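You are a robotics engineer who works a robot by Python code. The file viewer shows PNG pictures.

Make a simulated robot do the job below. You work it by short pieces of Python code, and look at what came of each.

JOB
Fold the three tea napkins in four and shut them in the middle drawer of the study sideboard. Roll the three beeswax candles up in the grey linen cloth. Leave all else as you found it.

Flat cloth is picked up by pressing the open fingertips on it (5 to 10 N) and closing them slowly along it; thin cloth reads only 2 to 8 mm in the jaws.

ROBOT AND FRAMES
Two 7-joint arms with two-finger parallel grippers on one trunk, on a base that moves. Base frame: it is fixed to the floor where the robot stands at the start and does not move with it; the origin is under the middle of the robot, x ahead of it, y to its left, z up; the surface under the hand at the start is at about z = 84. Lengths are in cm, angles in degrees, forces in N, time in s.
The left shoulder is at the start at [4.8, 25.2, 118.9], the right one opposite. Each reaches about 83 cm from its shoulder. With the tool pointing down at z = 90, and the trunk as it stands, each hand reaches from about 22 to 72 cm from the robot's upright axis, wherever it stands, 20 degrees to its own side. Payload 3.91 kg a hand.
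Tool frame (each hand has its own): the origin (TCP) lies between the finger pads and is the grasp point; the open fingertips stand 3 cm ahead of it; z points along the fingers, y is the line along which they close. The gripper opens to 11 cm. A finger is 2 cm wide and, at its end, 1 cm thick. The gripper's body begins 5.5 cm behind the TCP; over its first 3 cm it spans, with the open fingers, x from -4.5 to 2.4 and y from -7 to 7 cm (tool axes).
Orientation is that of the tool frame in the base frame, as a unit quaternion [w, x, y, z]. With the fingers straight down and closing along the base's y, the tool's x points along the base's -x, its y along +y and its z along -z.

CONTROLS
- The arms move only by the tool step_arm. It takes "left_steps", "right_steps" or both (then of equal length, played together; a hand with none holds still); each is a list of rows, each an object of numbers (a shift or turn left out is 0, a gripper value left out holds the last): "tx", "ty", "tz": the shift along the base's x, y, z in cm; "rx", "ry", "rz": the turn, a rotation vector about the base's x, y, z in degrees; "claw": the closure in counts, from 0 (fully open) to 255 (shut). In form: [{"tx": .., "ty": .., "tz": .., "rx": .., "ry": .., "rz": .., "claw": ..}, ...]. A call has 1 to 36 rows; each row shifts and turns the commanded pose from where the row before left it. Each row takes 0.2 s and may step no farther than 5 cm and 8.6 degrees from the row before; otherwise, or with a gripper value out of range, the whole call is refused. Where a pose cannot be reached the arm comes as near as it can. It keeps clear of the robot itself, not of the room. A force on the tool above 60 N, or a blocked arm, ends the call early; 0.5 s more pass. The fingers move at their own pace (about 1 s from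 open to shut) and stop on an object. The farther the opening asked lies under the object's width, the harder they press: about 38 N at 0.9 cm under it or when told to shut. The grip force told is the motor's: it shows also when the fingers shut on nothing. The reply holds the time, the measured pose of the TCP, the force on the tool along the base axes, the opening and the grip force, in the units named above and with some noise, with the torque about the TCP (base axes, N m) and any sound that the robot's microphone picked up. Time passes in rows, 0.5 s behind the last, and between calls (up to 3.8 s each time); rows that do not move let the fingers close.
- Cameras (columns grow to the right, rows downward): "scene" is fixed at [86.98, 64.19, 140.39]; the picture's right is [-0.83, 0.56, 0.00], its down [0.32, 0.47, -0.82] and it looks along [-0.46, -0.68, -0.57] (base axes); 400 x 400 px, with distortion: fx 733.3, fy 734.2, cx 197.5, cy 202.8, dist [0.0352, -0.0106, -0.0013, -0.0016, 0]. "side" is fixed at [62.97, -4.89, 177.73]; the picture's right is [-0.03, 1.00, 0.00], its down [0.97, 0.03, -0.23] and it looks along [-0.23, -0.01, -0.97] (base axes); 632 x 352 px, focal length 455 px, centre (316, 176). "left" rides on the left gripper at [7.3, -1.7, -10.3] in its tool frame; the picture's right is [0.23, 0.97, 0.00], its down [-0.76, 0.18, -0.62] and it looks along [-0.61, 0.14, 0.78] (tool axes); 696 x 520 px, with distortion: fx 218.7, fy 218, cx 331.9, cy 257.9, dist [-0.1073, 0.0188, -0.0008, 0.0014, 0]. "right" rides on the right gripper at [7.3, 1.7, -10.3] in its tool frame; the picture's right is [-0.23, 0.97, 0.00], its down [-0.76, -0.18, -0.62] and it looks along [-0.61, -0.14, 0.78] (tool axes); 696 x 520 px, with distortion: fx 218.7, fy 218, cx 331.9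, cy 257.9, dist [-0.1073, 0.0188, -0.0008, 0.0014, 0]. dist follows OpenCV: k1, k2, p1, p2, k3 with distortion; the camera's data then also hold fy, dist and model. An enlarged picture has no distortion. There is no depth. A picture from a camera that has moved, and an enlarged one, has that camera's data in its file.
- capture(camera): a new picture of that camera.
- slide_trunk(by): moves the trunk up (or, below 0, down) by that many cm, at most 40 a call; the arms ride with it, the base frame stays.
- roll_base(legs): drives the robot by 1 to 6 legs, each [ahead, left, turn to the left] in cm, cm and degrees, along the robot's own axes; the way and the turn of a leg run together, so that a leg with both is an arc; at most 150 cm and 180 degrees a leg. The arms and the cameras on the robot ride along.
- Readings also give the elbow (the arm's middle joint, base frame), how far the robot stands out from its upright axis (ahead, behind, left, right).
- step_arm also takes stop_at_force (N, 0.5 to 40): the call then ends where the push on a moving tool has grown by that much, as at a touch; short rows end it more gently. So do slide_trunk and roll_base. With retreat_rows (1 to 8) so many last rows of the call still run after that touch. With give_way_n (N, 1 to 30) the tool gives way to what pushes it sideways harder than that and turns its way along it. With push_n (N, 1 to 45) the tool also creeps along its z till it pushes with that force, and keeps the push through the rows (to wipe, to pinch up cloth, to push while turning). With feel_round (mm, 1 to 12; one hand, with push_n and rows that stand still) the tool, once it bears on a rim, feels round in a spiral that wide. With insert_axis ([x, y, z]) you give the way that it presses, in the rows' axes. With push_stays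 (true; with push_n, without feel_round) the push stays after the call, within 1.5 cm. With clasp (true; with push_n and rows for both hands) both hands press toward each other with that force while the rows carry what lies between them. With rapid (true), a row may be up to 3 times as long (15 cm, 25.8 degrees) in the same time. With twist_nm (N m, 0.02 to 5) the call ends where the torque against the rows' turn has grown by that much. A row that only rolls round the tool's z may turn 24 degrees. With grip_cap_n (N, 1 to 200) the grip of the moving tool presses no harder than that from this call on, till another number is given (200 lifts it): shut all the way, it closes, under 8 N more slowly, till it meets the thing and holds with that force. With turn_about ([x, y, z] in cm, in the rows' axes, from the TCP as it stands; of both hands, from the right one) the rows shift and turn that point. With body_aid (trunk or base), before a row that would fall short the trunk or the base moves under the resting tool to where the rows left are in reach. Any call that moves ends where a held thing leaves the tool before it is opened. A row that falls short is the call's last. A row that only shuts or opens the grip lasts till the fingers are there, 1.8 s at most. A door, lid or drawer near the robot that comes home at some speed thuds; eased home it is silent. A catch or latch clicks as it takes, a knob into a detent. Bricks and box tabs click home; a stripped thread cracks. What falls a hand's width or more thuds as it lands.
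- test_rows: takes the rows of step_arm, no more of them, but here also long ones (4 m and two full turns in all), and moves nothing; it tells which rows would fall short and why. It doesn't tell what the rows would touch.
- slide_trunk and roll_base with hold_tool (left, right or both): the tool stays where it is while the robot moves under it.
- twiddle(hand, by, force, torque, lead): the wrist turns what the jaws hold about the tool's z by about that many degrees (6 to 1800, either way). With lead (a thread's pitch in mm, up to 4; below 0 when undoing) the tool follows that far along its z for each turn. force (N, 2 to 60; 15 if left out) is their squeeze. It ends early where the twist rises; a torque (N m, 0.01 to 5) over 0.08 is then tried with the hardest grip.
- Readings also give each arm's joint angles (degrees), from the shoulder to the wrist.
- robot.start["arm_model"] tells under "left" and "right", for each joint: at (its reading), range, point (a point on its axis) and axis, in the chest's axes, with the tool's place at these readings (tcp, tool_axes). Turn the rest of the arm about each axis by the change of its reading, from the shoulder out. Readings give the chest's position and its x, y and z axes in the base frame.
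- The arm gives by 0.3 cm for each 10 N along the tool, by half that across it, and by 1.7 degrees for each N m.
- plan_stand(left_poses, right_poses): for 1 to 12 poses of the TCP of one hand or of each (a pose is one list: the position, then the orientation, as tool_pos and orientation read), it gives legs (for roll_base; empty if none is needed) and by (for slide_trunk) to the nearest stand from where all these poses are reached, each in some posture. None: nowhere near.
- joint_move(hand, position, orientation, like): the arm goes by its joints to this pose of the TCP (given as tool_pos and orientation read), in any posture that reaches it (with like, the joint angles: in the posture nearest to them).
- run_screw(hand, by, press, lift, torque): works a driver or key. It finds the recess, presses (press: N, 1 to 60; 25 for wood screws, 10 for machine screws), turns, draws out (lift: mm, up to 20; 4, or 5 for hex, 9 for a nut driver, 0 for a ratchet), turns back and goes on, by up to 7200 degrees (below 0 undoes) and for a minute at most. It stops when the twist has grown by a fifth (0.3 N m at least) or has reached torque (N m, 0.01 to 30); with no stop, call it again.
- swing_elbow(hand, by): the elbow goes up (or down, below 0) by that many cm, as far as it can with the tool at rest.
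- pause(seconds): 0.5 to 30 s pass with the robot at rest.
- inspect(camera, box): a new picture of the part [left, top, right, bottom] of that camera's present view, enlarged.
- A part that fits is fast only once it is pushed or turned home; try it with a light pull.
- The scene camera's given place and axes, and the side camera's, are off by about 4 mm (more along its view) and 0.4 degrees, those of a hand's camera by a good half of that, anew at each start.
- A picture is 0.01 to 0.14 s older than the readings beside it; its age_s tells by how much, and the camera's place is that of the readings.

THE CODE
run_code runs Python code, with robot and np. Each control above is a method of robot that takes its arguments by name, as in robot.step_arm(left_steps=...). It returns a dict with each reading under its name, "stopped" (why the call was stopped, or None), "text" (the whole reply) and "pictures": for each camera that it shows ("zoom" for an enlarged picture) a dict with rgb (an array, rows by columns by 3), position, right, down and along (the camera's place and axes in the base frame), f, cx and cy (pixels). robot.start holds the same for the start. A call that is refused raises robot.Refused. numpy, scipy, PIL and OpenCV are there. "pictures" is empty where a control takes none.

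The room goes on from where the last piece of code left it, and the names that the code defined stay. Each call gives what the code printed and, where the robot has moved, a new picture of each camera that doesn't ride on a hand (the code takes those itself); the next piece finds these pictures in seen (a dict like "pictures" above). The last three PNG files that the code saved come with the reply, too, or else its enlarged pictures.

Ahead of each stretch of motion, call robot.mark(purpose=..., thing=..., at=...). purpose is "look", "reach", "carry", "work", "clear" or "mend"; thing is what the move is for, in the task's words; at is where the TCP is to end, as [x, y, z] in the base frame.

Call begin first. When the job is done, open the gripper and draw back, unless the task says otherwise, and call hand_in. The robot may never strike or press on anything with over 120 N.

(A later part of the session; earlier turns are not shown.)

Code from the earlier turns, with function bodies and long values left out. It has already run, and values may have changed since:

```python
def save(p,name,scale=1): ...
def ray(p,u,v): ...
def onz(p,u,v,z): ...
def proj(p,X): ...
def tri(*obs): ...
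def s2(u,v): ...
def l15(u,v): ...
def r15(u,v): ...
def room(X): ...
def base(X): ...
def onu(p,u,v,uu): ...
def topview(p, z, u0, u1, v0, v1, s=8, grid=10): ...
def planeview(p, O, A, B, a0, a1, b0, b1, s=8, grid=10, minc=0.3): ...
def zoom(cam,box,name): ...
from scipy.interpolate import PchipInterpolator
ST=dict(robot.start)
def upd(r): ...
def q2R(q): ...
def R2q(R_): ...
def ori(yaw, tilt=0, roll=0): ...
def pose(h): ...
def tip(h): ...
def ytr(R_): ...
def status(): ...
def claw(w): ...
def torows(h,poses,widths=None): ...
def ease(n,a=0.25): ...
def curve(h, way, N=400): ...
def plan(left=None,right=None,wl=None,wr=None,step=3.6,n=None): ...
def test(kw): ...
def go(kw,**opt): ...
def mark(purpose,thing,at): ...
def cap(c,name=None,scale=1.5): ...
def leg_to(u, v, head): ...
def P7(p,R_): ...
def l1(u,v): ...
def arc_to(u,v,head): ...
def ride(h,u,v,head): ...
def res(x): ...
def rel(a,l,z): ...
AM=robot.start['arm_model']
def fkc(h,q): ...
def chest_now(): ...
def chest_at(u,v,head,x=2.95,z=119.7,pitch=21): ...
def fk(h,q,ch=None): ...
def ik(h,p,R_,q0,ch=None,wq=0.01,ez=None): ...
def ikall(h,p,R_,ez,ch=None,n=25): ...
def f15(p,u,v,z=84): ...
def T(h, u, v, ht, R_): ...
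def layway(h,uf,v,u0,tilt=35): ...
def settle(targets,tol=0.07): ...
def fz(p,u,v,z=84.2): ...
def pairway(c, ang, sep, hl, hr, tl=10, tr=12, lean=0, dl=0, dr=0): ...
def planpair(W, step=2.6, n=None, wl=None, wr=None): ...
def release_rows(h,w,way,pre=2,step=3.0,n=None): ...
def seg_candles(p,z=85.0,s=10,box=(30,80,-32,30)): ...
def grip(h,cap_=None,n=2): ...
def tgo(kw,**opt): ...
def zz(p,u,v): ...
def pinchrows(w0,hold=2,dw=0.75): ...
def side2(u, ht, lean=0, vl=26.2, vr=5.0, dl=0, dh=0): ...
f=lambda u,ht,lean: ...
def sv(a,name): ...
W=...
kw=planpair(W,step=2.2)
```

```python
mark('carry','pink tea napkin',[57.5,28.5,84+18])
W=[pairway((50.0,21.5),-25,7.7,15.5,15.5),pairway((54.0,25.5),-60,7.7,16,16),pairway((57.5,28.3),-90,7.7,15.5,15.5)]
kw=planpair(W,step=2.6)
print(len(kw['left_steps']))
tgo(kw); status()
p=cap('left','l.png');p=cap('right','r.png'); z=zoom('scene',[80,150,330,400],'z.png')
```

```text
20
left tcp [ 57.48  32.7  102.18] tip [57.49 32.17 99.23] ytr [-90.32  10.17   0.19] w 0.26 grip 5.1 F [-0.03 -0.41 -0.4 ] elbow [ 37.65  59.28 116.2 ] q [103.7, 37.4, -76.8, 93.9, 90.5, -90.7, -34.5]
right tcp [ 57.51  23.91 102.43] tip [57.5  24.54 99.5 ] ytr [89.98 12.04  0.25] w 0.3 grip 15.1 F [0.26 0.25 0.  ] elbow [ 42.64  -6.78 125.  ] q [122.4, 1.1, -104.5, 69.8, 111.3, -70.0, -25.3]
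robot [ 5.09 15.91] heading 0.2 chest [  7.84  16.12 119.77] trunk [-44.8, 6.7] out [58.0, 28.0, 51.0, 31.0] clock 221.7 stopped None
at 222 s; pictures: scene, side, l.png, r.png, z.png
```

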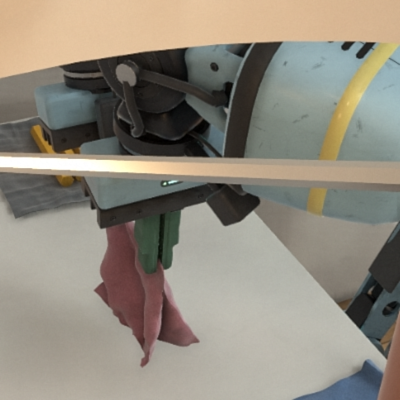

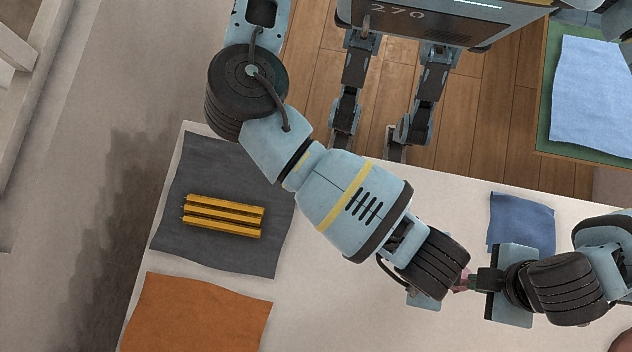

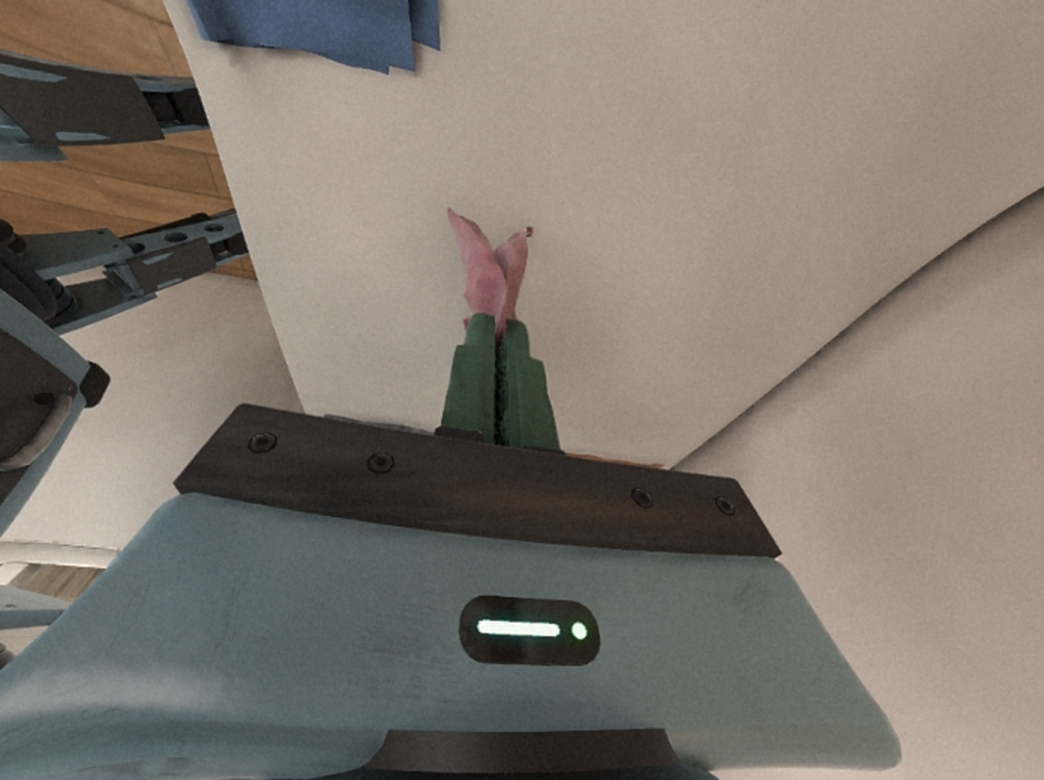

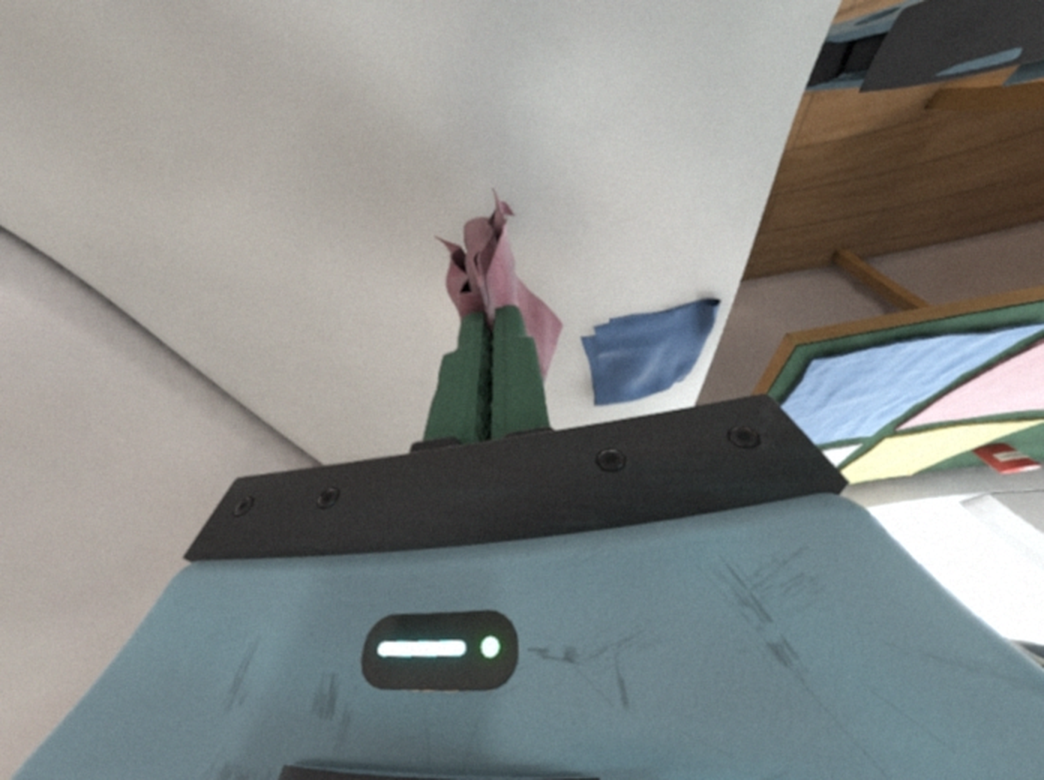

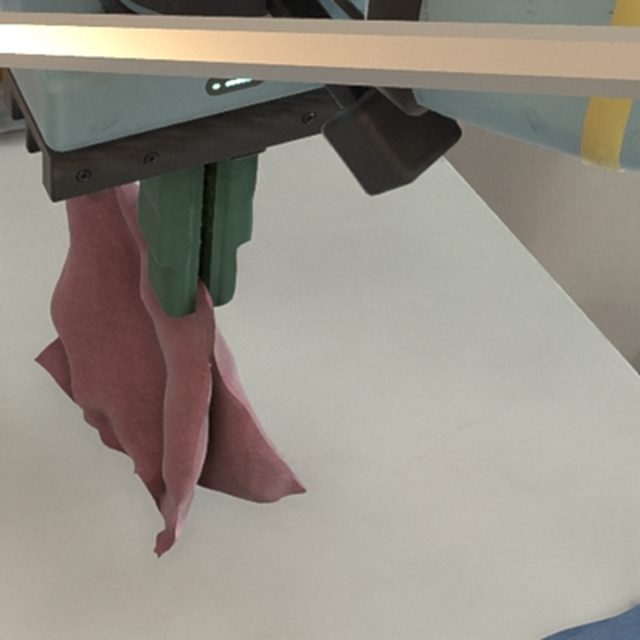

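```python
mark('work','pink tea napkin',[39.5,28.3,84+3.5])
c=28.3
W=[pairway((56.3,c),-90,7.6,13.0,12.8),pairway((52.8,c),-90,7.6,11.0,11.0,lean=5),pairway((49.2,c),-90,7.6,8.8,8.8,lean=13),pairway((45.8,c),-90,7.6,6.0,6.0,lean=22),pairway((42.8,c),-90,7.6,3.2,3.2,lean=31),pairway((40.7,c),-90,7.6,1.5,1.5,lean=38)]
kw=planpair(W,step=2.0)
print(len(kw['left_steps']))
tgo(kw); status()
p=cap('left','l.png');p=cap('right','r.png'); z=zoom('scene',[150,180,400,400],'z.png')
```

```text
16
NOT RUN: left hand would fall short: row 15 (row 15: joint 4 at its end (1 is at the shoulder); short by 1.0 cm and 2.0 degrees; the last pose is in reach with the trunk moved by 5.0 cm; with body_aid the robot looks for a place from which the rows are in reach)
Traceback (most recent call last):
  File "code84", line 6, in <module>
    tgo(kw); status()
    ~~~^^^^
  File "code55", line 6, in tgo
    if not t.startswith('every'): print('NOT RUN:',t); raise RuntimeError('short')
                                                       ^^^^^^^^^^^^^^^^^^^^^^^^^^^
RuntimeError: short
at 222 s; pictures: scene, side
```

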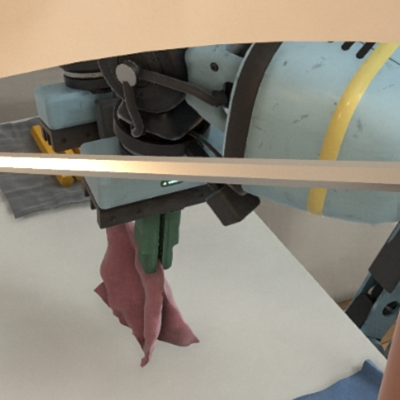

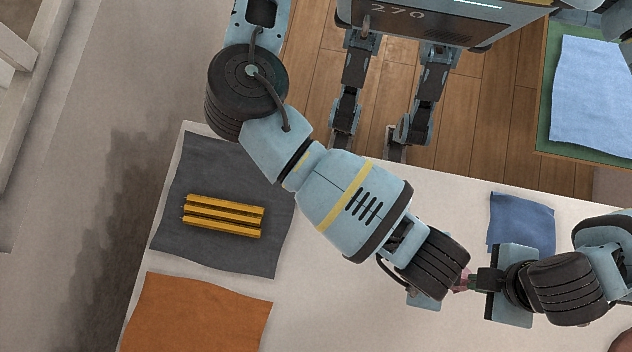

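```python
mark('work','pink tea napkin',[41.5,28.3,84+4])
W=[pairway((57.2,c),-90,7.6,12.9,12.8),pairway((54.2,c),-90,7.6,11.0,11.0,lean=4),pairway((51.0,c),-90,7.6,8.8,8.8,lean=11),pairway((47.8,c),-90,7.6,6.0,6.0,lean=19),pairway((45.0,c),-90,7.6,3.2,3.2,lean=28),pairway((43.0,c),-90,7.6,1.4,1.4,lean=34)]
kw=planpair(W,step=2.0)
print(len(kw['left_steps']))
tgo(kw); status()
p=cap('left','l.png');p=cap('right','r.png'); z=zoom('scene',[150,180,400,400],'z.png')
```

```text
15
left tcp [41.35 32.51 87.61] tip [43.02 32.08 85.16] ytr [-89.73   9.96  33.98] w 0.3 grip 5.1 F [ 0.22 -0.67  0.2 ] elbow [ 28.66  65.79 106.49] q [78.5, 52.2, -94.8, 141.3, 18.9, -79.9, 8.2]
right tcp [41.32 23.89 87.93] tip [43.01 24.41 85.51] ytr [ 90.08  12.2  -34.41] w 0.3 grip 15.2 F [ 0.03  0.41 -0.1 ] elbow [ 42.33  -1.54 121.2 ] q [118.1, -8.6, -124.4, 115.2, 44.1, -71.6, 55.4]
robot [ 5.09 15.91] heading 0.2 chest [  7.9   16.08 119.64] trunk [-44.8, 6.7] out [44.0, 28.0, 56.0, 32.0] clock 225.5 stopped None
at 226 s; pictures: scene, side, l.png, r.png, z.png
```

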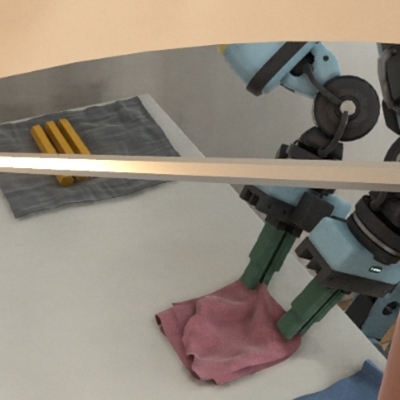

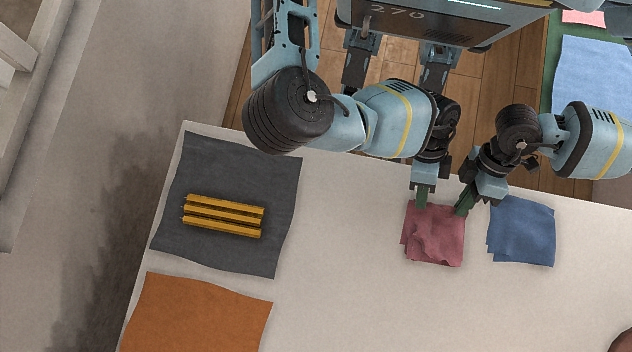

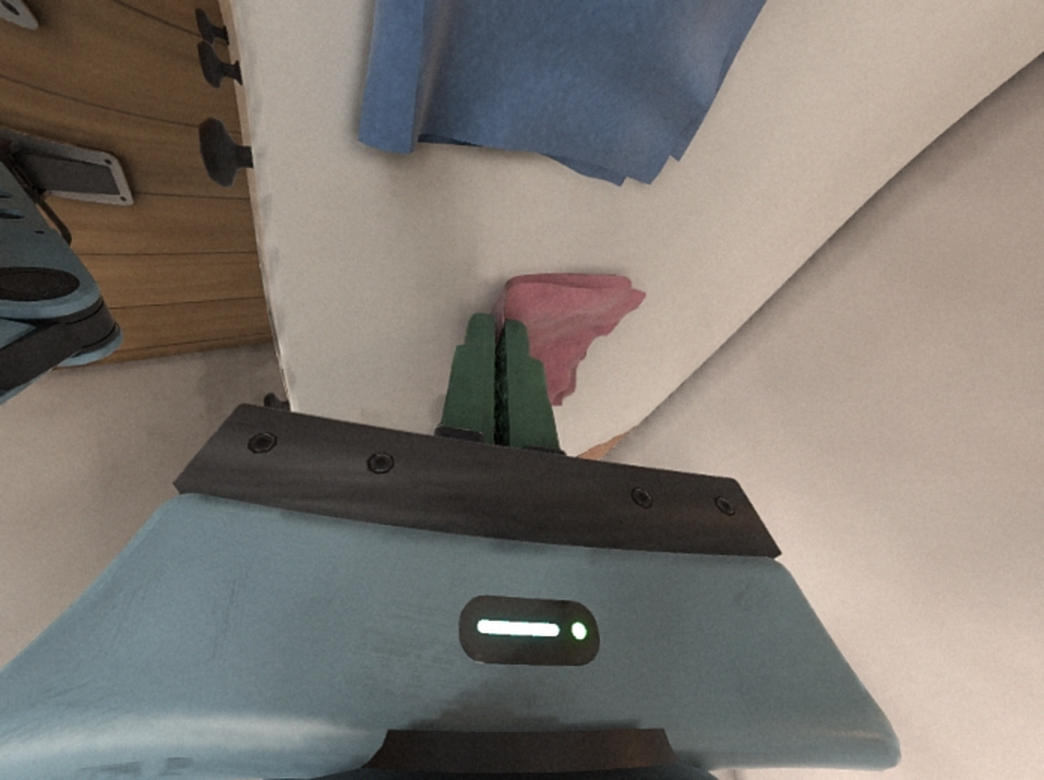

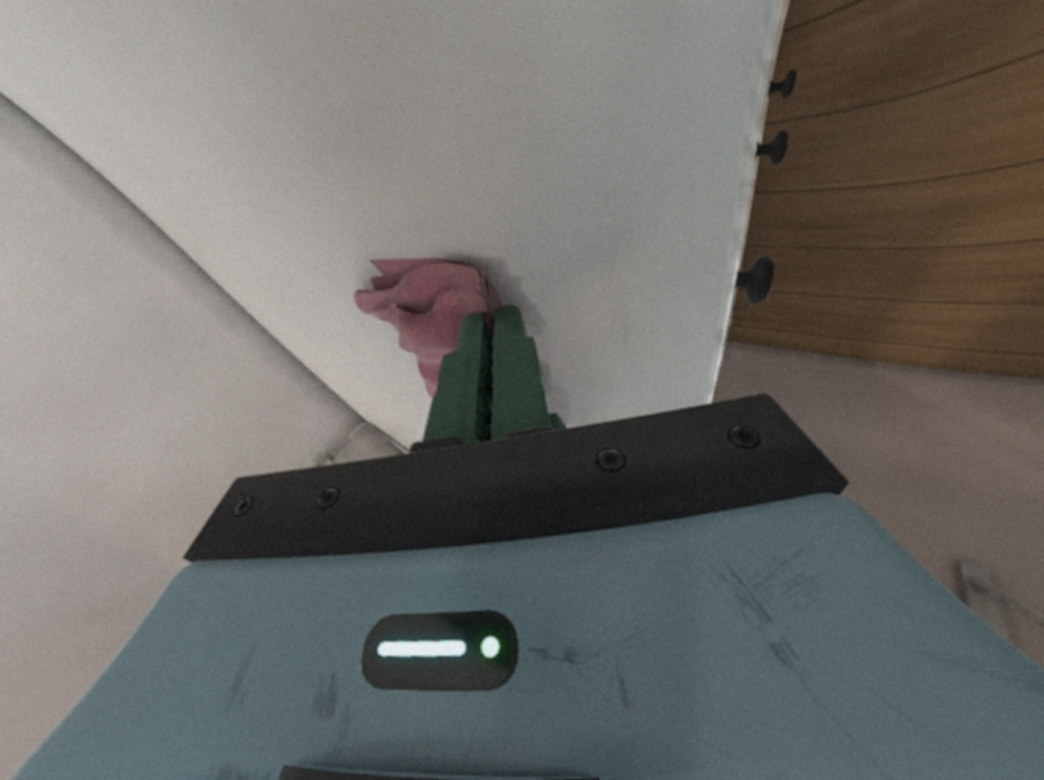

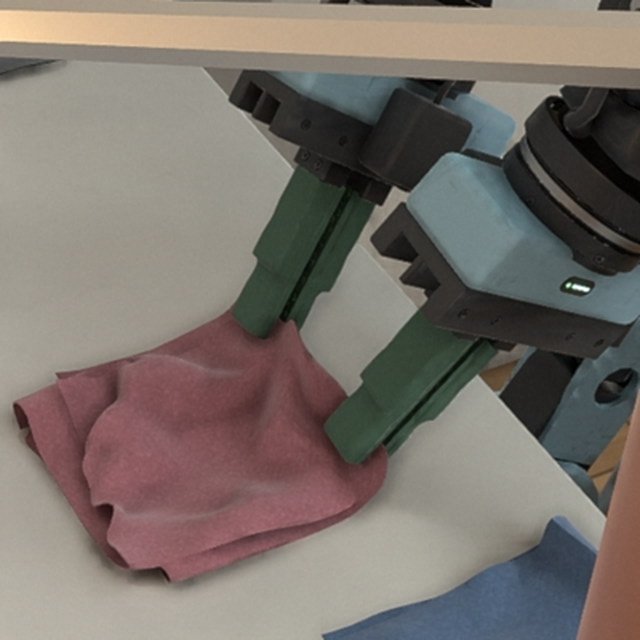

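```python
z1=zoom('scene',[145,275,285,400],'z1.png'); z2=zoom('side',[385,185,485,280],'z2.png'); z3=zoom('right',[225,150,355,280],'z3.png')
```

```text
at 226 s; pictures: z1.png, z2.png, z3.png
```

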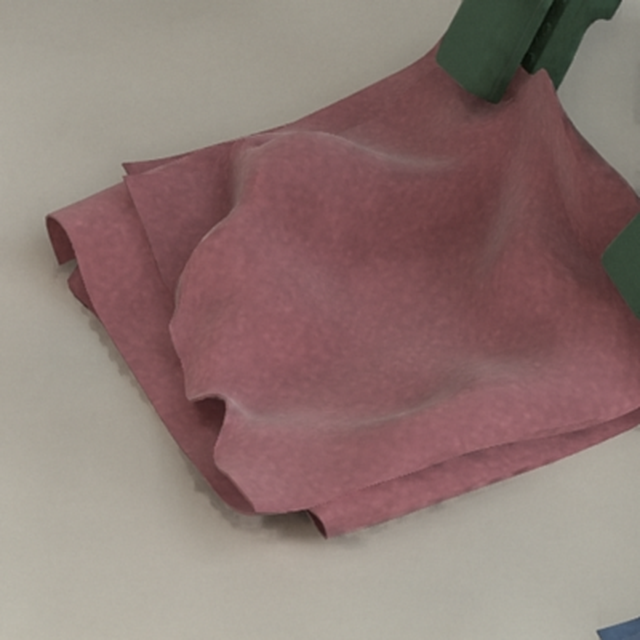

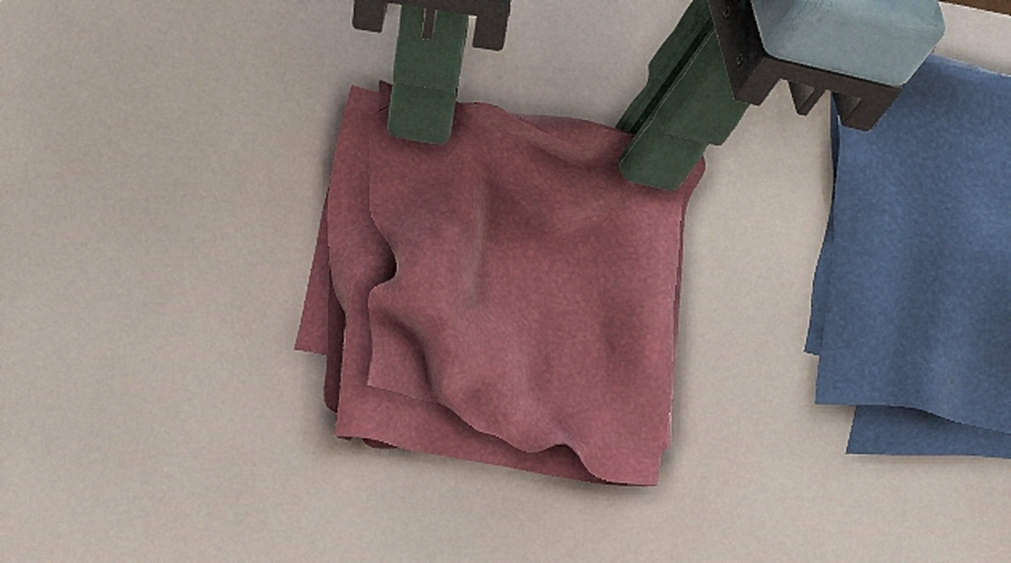

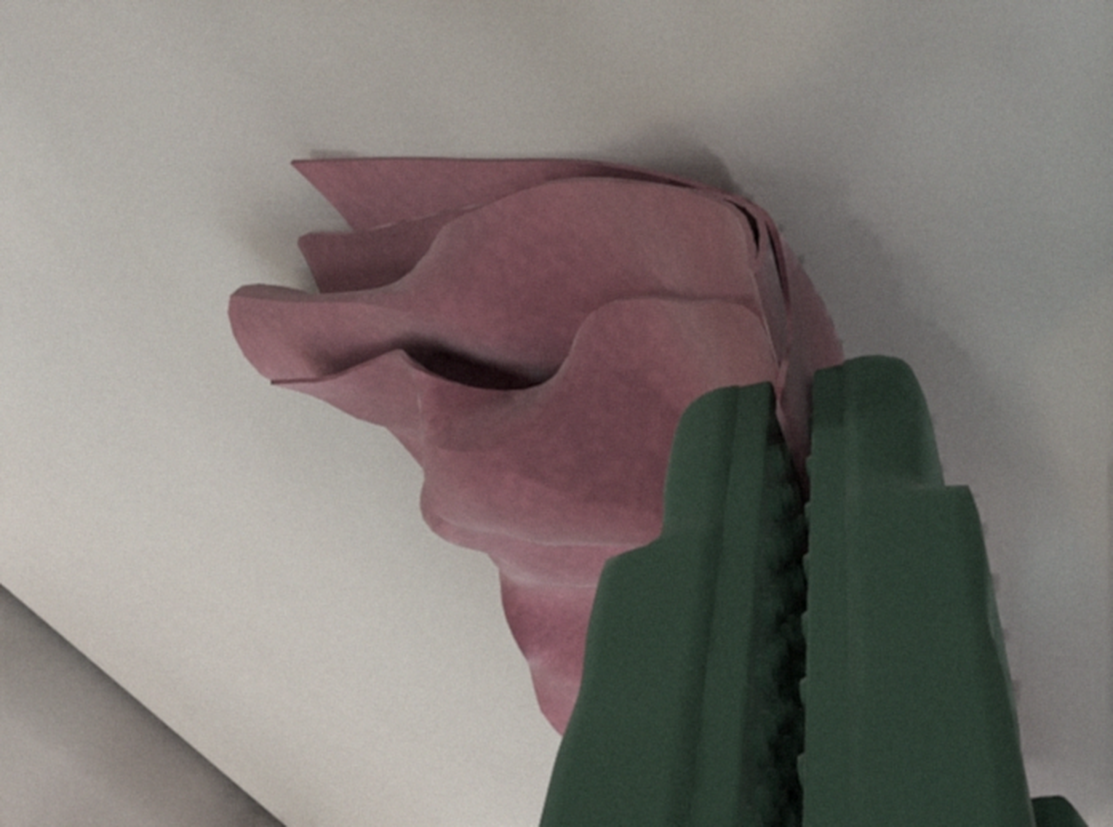

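```python
ps=cap('side')
z=zoom('side',[100,230,300,352],'z.png')
sv(topview(z,84.2,55,100,-35,10,s=16,grid=5),'tv.png')
```

```text
at 226 s; pictures: z.png, tv.png
```

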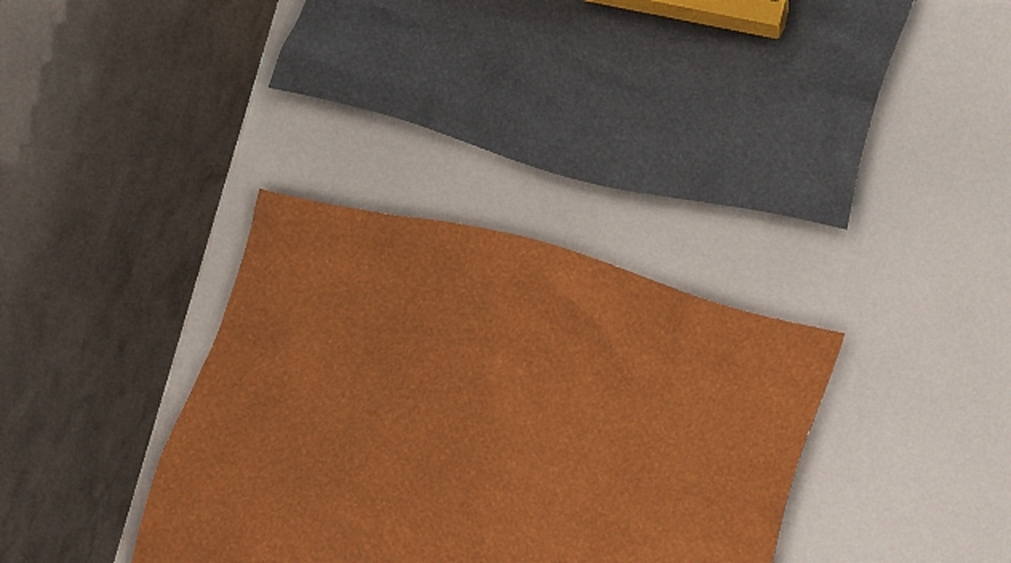

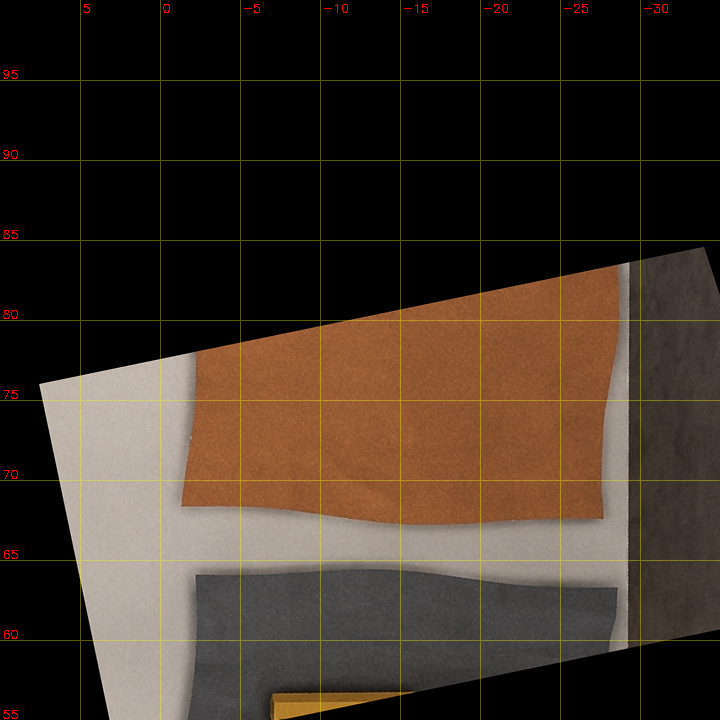

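```python
for uc in (68,69,70,71):
    r=robot.plan_stand(left_poses=[P7(*T('left',uc,22.8,0,ori(-90,3))),P7(*T('left',uc,22.8,14,ori(-90,3)))],right_poses=[P7(*T('right',uc,1.3,0,ori(90,0))),P7(*T('right',uc,1.3,14,ori(90,0)))])
    print(uc,r['text'][:200])
for (u,v,t) in ((77.5,-15,20),(77.5,0,20),(77,12,20),(77,12,24),(66,12,20)):
    r=robot.plan_stand(right_poses=[P7(*T('right',u,v,0,ori(0,t)))])
    print(u,v,t,r['text'][:200])
```

```text
68 legs: []
by: -10.0
69 legs: []
by: -10.0
70 legs: None
by: None
71 legs: None
by: None
77.5 -15 20 legs: [[0.0, 0.0, 15.0]]
by: -20.0
77.5 0 20 legs: [[0.0, 0.0, 15.0]]
by: -10.0
77 12 20 legs: [[0.0, 0.0, 30.0]]
by: -10.0
77 12 24 legs: [[0.0, 0.0, 15.0]]
by: -20.0
66 12 20 legs: []
by: -10.0
at 226 s; pictures: scene, side
```

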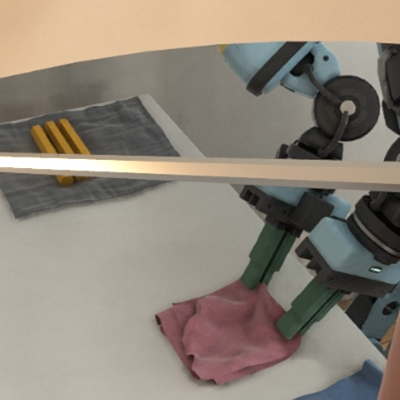

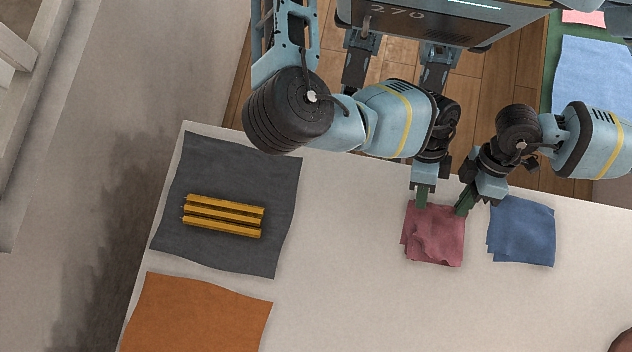

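```python
print(AM['left']['range'],AM['right']['range'])
ch=chest_now()
qLn=np.array(ST['left_joint angles']);qRn=np.array(ST['right_joint angles'])
for (u,v,t) in ((77.5,-15,20),(77.5,-15,25),(76,-15,20),(77,0,25),(77,12,25),(77,12,30),(75,12,25),(66,12,25),(66,12,30)):
    p,R_=T('right',u,v,0,ori(0,t)); q,e,pts=ik('right',p,R_,np.array([110,5,-105,60,100,-70,70.]),ch)
    print(u,v,t,round(e,2),q.round(0),pts[3].round(0),'wrist d',np.linalg.norm(pts[5]-pts[1]).round(1))
for uc in (67,68,69,70):
    for h,v,R_,q0 in(('left',22.8,ori(-90,3),[100,35,-80,70,90,-80,-30.]),('left',22.8,ori(-90,10),[100,35,-80,70,90,-80,-30.]),('right',1.3,ori(90,0),[110,5,-105,60,100,-70,-20.])):
        p,R_=T(h,uc,v,0,R_); q,e,pts=ik(h,p,R_,np.array(q0),ch)
        print(uc,h,round(e,2),q.round(0),pts[3].round(0))
```

```text
[[-66.0, 170.0], [-23.0, 147.0], [-147.0, 147.0], [2.0, 144.0], [-164.0, 164.0], [-115.0, 115.0], [-172.0, 172.0]] [[-66.0, 170.0], [-23.0, 147.0], [-147.0, 147.0], [2.0, 144.0], [-164.0, 164.0], [-115.0, 115.0], [-172.0, 172.0]]
77.5 -15 20 0.0 [ 103.   25. -106.   41.   94.  -53.   19.] [ 41. -20. 114.] wrist d 62.1
77.5 -15 25 0.0 [ 104.   29. -107.   50.   87.  -47.   27.] [ 40. -23. 114.] wrist d 60.5
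76 -15 20 0.0 [ 103.   29. -105.   50.   88.  -53.   25.] [ 40. -23. 114.] wrist d 60.6
77 0 25 0.0 [ 102.   15. -102.   51.   74.  -54.   44.] [ 42. -15. 113.] wrist d 60.4
77 12 25 0.0 [ 102.   -6. -111.   30.   85.  -53.   44.] [ 42.  -3. 113.] wrist d 63.4
77 12 30 0.0 [ 103.   -2. -113.   41.   76.  -49.   56.] [ 43.  -5. 113.] wrist d 62.0
75 12 25 0.0 [ 104.   -0. -111.   44.   79.  -54.   54.] [ 43.  -6. 114.] wrist d 61.6
66 12 25 0.0 [ 107.   12. -111.   78.   64.  -60.   79.] [ 43. -13. 116.] wrist d 53.5
66 12 30 0.0 [ 107.   12. -113.   82.   56.  -60.   86.] [ 43. -13. 116.] wrist d 52.3
67 left 0.0 [ 97.   5. -88.  46.  82. -79. -50.] [ 42.  41. 111.]
67 left 0.0 [ 97.   9. -88.  49.  87. -74. -52.] [ 42.  44. 111.]
67 right 0.0 [ 105.   16. -105.   55.   95.  -73.  -50.] [ 42. -15. 115.]
68 left 0.0 [ 98.   3. -88.  40.  83. -79. -53.] [ 42.  40. 111.]
68 left 0.0 [ 96.   7. -86.  44.  86. -75. -55.] [ 42.  42. 111.]
68 right 0.0 [ 105.   14. -106.   50.   97.  -73.  -53.] [ 43. -14. 115.]
69 left 0.0 [ 98.  -1. -88.  32.  84. -78. -57.] [ 42.  38. 111.]
69 left 0.0 [ 97.   4. -86.  37.  88. -75. -59.] [ 42.  41. 111.]
69 right 0.0 [ 104.   11. -105.   45.   97.  -74.  -56.] [ 43. -13. 114.]
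70 left 0.0 [ 98.  -7. -87.  18.  84. -78. -65.] [ 42.  34. 112.]
70 left 0.0 [ 97.  -0. -84.  28.  87. -76. -64.] [ 42.  38. 111.]
70 right 0.0 [ 104.    8. -106.   39.   99.  -74.  -60.] [ 43. -11. 114.]
at 226 s; pictures: none, as the robot has not moved
```

```python
mark('clear','pink tea napkin',[40,28,93])
Wl=[T('left',41.8,32.2,3.2,ori(-90,10,29)),T('left',42.6,33.0,7.0,ori(-90,9,16)),T('left',46,35,10.5,ori(-90,7,4))]
Wr=[T('right',41.6,24.2,3.4,ori(90,12,-32)),T('right',42.0,22.5,7.5,ori(88,11,-22)),T('right',47,17,11,ori(75,10,-12))]
kw=planpair(list(zip(Wl,Wr)),step=3.2)
n=len(kw['left_steps'])
kw={k:[dict(claw=claw(2.2)),dict(claw=claw(2.2))]+v for k,v in kw.items()}
tgo(kw)
mark('reach','orange tea napkin',T('right',76.3,-15,1,ori(0,27))[0])
kw=plan(left=[T('left',53,36.5,12,ori(-90,6,0))],right=[T('right',60,2,12,ori(40,17,-4)),T('right',74.0,-14.5,6.5,ori(0,27))],wl=4.8,wr=9.5,step=4.0)
print(len(kw['right_steps']))
tgo(kw); status()
pr=cap('right','r.png'); sv(topview(pr,84.2,55,100,-35,10,s=16,grid=5),'tv.png'); z=zoom('side',[385,185,485,280],'z2.png')
```

```text
14
left tcp [52.97 36.8  98.6 ] tip [52.96 36.47 95.62] ytr [-89.62   6.19  -0.13] w 4.77 grip 0.1 F [ 0.21 -0.06 -0.4 ] elbow [ 34.49  63.38 115.31] q [101.1, 46.3, -79.9, 105.8, 87.6, -89.4, -31.1]
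right tcp [ 72.67 -14.55  93.21] tip [ 74.03 -14.55  90.54] ytr [-0.41 26.93  0.26] w 9.47 grip 0.1 F [0.  0.  0.1] elbow [ 37.74 -27.35 120.2 ] q [115.9, 37.9, -115.6, 72.3, 82.6, -47.9, 41.8]
robot [ 5.09 15.91] heading 0.2 chest [  7.87  16.13 119.74] trunk [-44.8, 6.7] out [70.0, 28.0, 54.0, 51.0] clock 231.5 stopped None
at 231 s; pictures: scene, side, r.png, tv.png, z2.png
```

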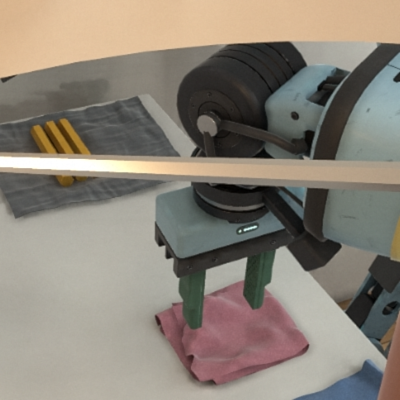

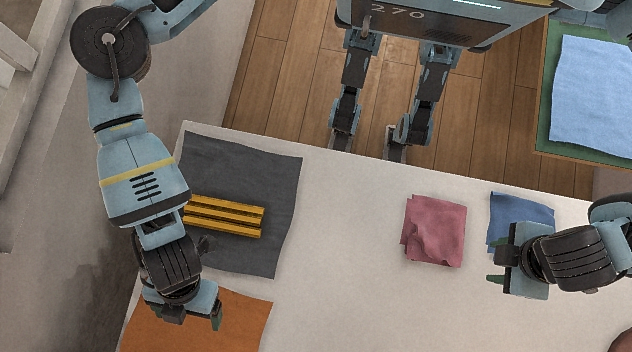

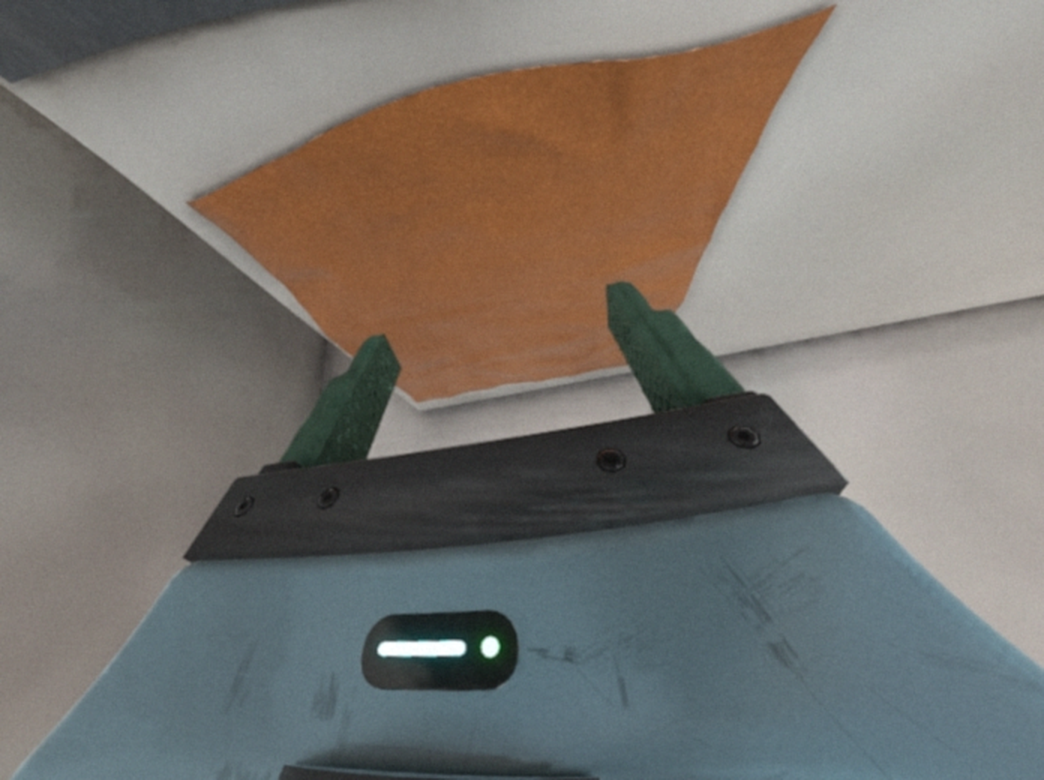

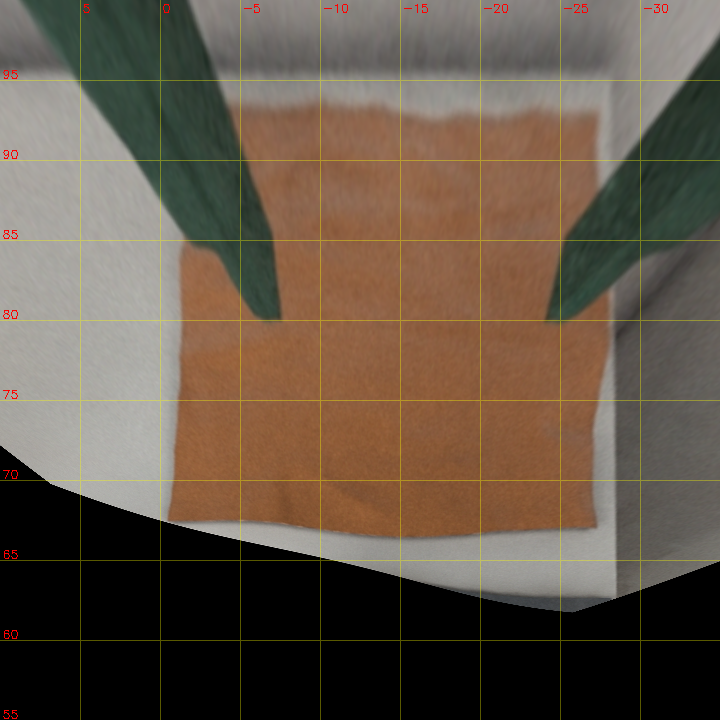

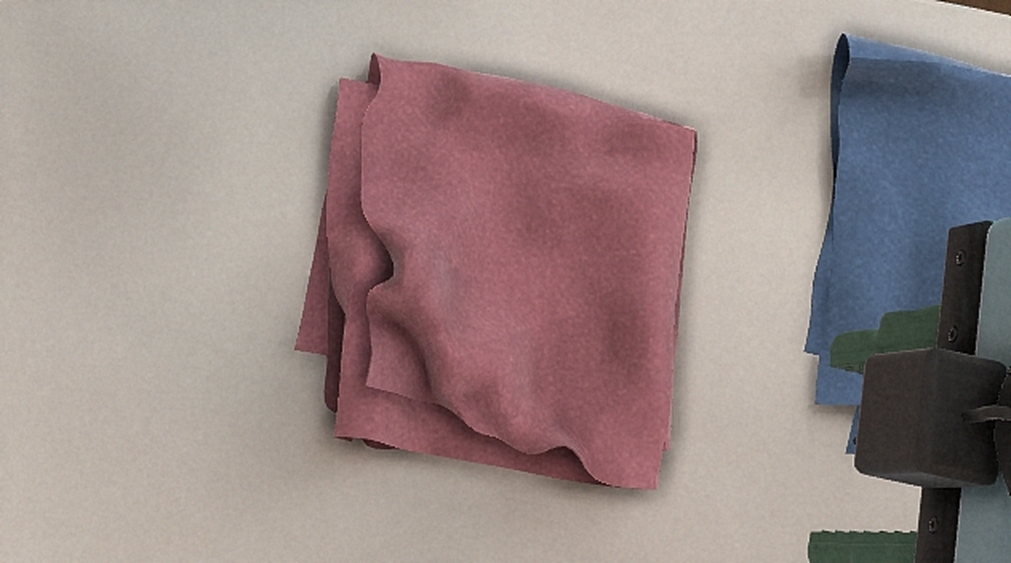

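```python
mark('reach','orange tea napkin',T('right',76.4,-14.2,0.5,ori(0,27))[0])
tgo(plan(right=[T('right',76.2,-14.2,1.1,ori(0,27))],n=4))
mark('carry','orange tea napkin',T('right',76,-2,0.5,ori(0,27))[0])
def slide_rows(pts,step=2.0,hold=3,n=None):
    # horizontal shifts (room frame, cumulative from the start) on a smooth path
    P=np.array([[0,0]]+list(pts),float); t=np.concatenate([[0],np.cumsum(np.linalg.norm(np.diff(P,axis=0),axis=1))])
    n=n or max(2,int(np.ceil(t[-1]/step*1.25))); f=PchipInterpolator(t/t[-1],P); Q=np.vstack([[0,0],f(np.clip(ease(n),0,1))])
    rows=[dict(tx=0.) for _ in range(hold)]
    for d in np.diff(Q,axis=0):
        b_=base([d[0],d[1],0]); rows.append(dict(tx=float(b_[0]),ty=float(b_[1])))
    return rows
r=go(dict(right_steps=slide_rows([(0,12)],step=2.0)),push_n=5)
status()
pr=cap('right'); sv(topview(pr,84.2,55,100,-30,20,s=16,grid=5),'tv.png')
```

```text
left tcp [52.94 36.78 98.61] tip [52.93 36.46 95.63] ytr [-89.62   6.19  -0.13] w 4.77 grip 0.0 F [ 0.12 -0.08 -0.3 ] elbow [ 34.48  63.38 115.2 ] q [101.2, 46.3, -79.9, 105.9, 87.6, -89.5, -31.0]
right tcp [75.27 -2.18 87.07] tip [76.64 -2.17 84.4 ] ytr [-0.19 27.04  0.34] w 9.43 grip 0.2 F [-0.1  -1.14  5.8 ] elbow [ 42.11 -17.03 115.28] q [106.6, 18.7, -113.2, 56.7, 78.9, -47.0, 49.0]
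robot [ 5.09 15.91] heading 0.2 chest [  7.85  16.13 119.68] trunk [-44.8, 6.7] out [73.0, 28.0, 54.0, 41.0] clock 235.3 stopped None
at 235 s; pictures: scene, side, tv.png
```

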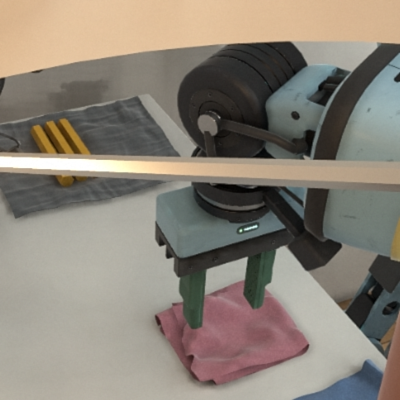

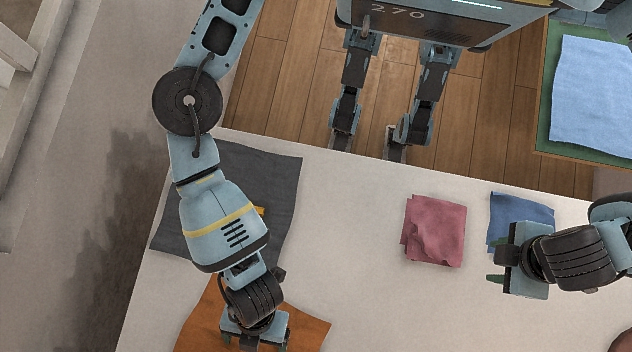

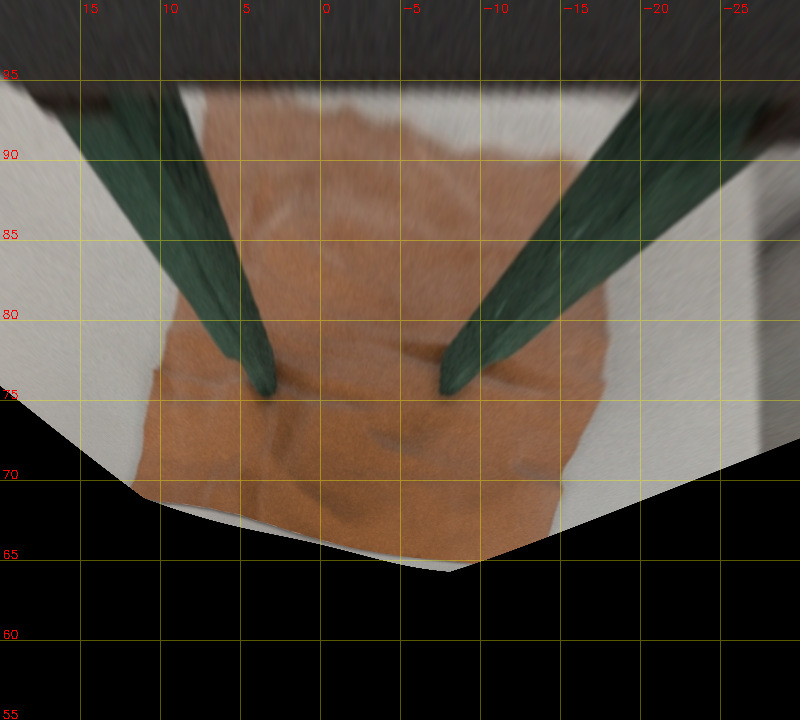

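```python
print([k for k in ST.keys()])
print(room(ST['right_wrist_torque']) if 'right_wrist_torque' in ST else None)
z=zoom('side',[150,230,350,352],'z.png')
sv(topview(z,84.2,55,100,-30,20,s=16,grid=5),'tv.png')
z=zoom('right',[200,120,520,330],'z3.png')
```

```text
['stopped', 'text', 'clock', 'left_tool_pos', 'left_orientation', 'left_wrist_force', 'left_wrist_torque', 'left_width', 'left_grasp_force', 'left_joint angles', 'left_elbow', 'right_tool_pos', 'right_orientation', 'right_wrist_force', 'right_wrist_torque', 'right_width', 'right_grasp_force', 'right_joint angles', 'right_elbow', 'trunk travel left (down, up)', 'robot x, y, heading', 'stands out', 'chest position', 'chest axes', 'pictures', 'arm_model', "left joints allow a turn about the tool's z of", 'stops so far', 'stopped in leg 1', "right joints allow a turn about the tool's z of", 'left_mean force', 'right_mean force', 'right hand out of reach, approached as far as the arm can']
[0.24 0.01 0.  ]
at 235 s; pictures: z.png, tv.png, z3.png
```

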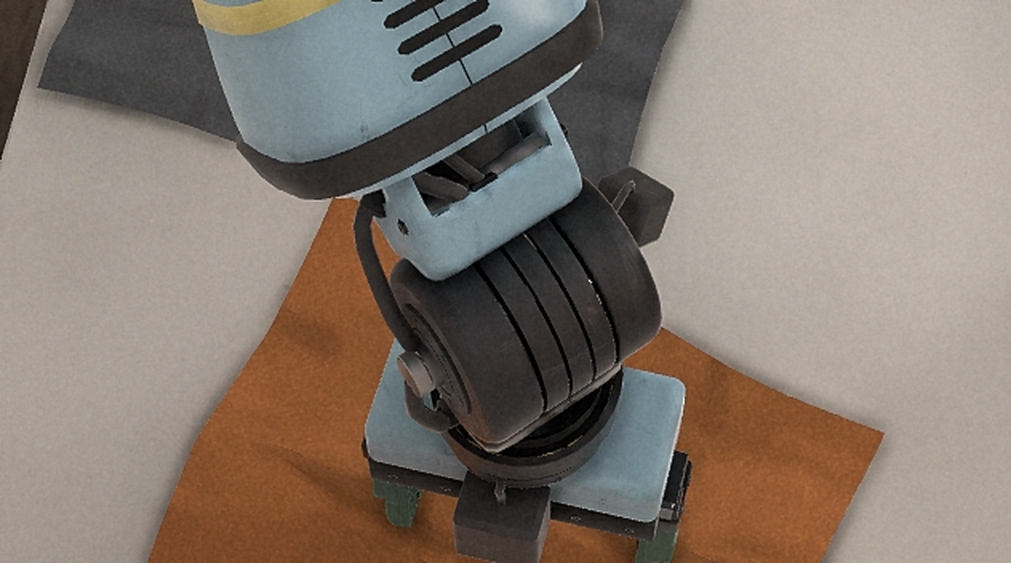

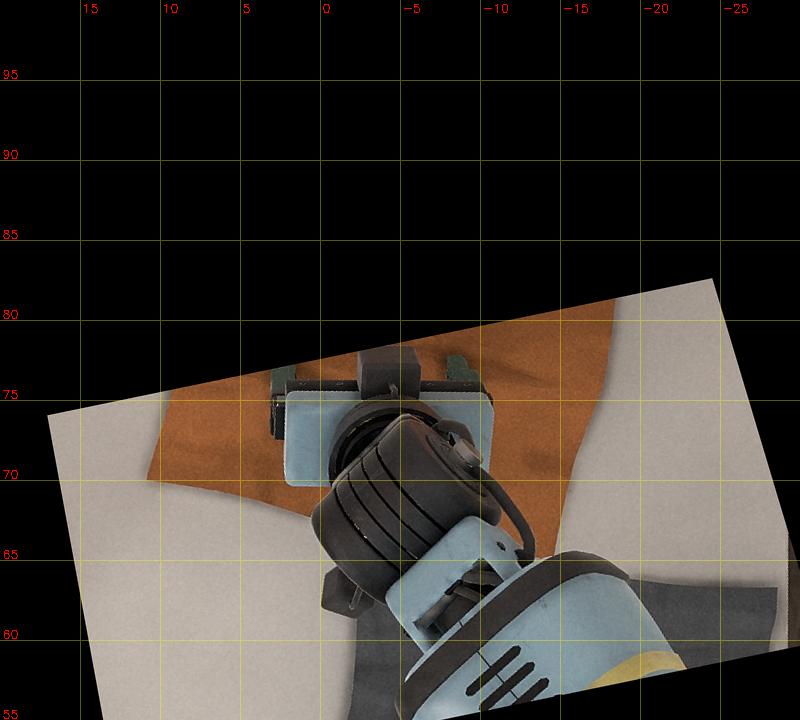

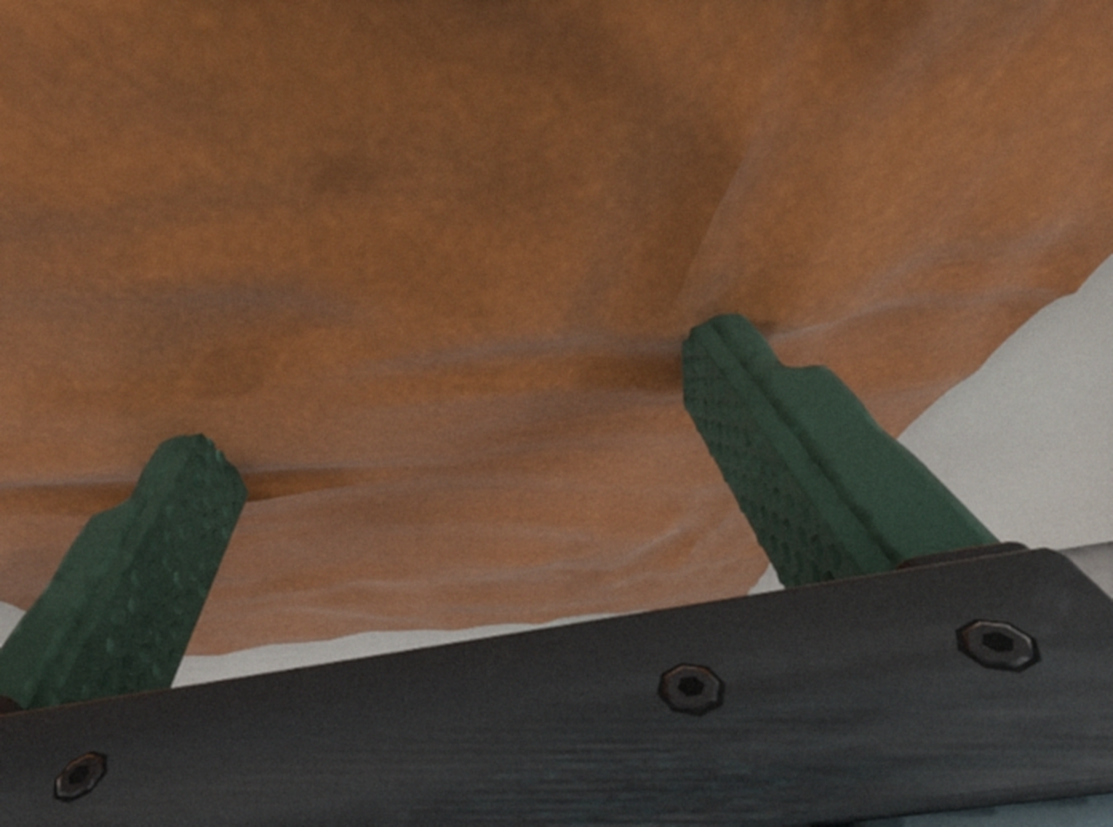

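```python
mark('carry','orange tea napkin',T('right',76.8,3,0.5,ori(11,27))[0])
rv=base([0.7,0,0])
rows=[dict(rx=float(rv[0]),ry=float(rv[1])),dict(tx=0.)]
sl=slide_rows([(0.4,5)],hold=0,n=5); s=np.diff(np.concatenate([[0],ease(5)]))
for r_,s_ in zip(sl,s): r_['rz']=float(11*s_)
r=go(dict(right_steps=rows+sl),push_n=8)
status(); print(room(ST['right_wrist_torque']))
pr=cap('right'); sv(topview(pr,84.2,55,100,-25,25,s=16,grid=5),'tv.png')
z=zoom('side',[150,230,400,352],'z.png')
```

```text
left tcp [52.94 36.78 98.62] tip [52.93 36.46 95.64] ytr [-89.62   6.19  -0.13] w 4.77 grip 0.0 F [ 0.13 -0.18 -0.3 ] elbow [ 34.48  63.38 115.2 ] q [101.2, 46.3, -79.9, 105.9, 87.7, -89.5, -31.0]
right tcp [75.75  2.75 87.08] tip [77.08  3.02 84.41] ytr [10.64 26.96  0.45] w 9.47 grip 0.1 F [ 0.09 -1.1   4.8 ] elbow [ 42.51 -14.21 114.19] q [104.3, 13.9, -109.1, 51.4, 82.3, -46.3, 35.2]
robot [ 5.09 15.91] heading 0.2 chest [  7.85  16.12 119.68] trunk [-44.8, 6.7] out [74.0, 28.0, 54.0, 38.0] clock 237.2 stopped None
[-0.07 -0.03  0.01]
at 237 s; pictures: scene, side, tv.png, z.png
```

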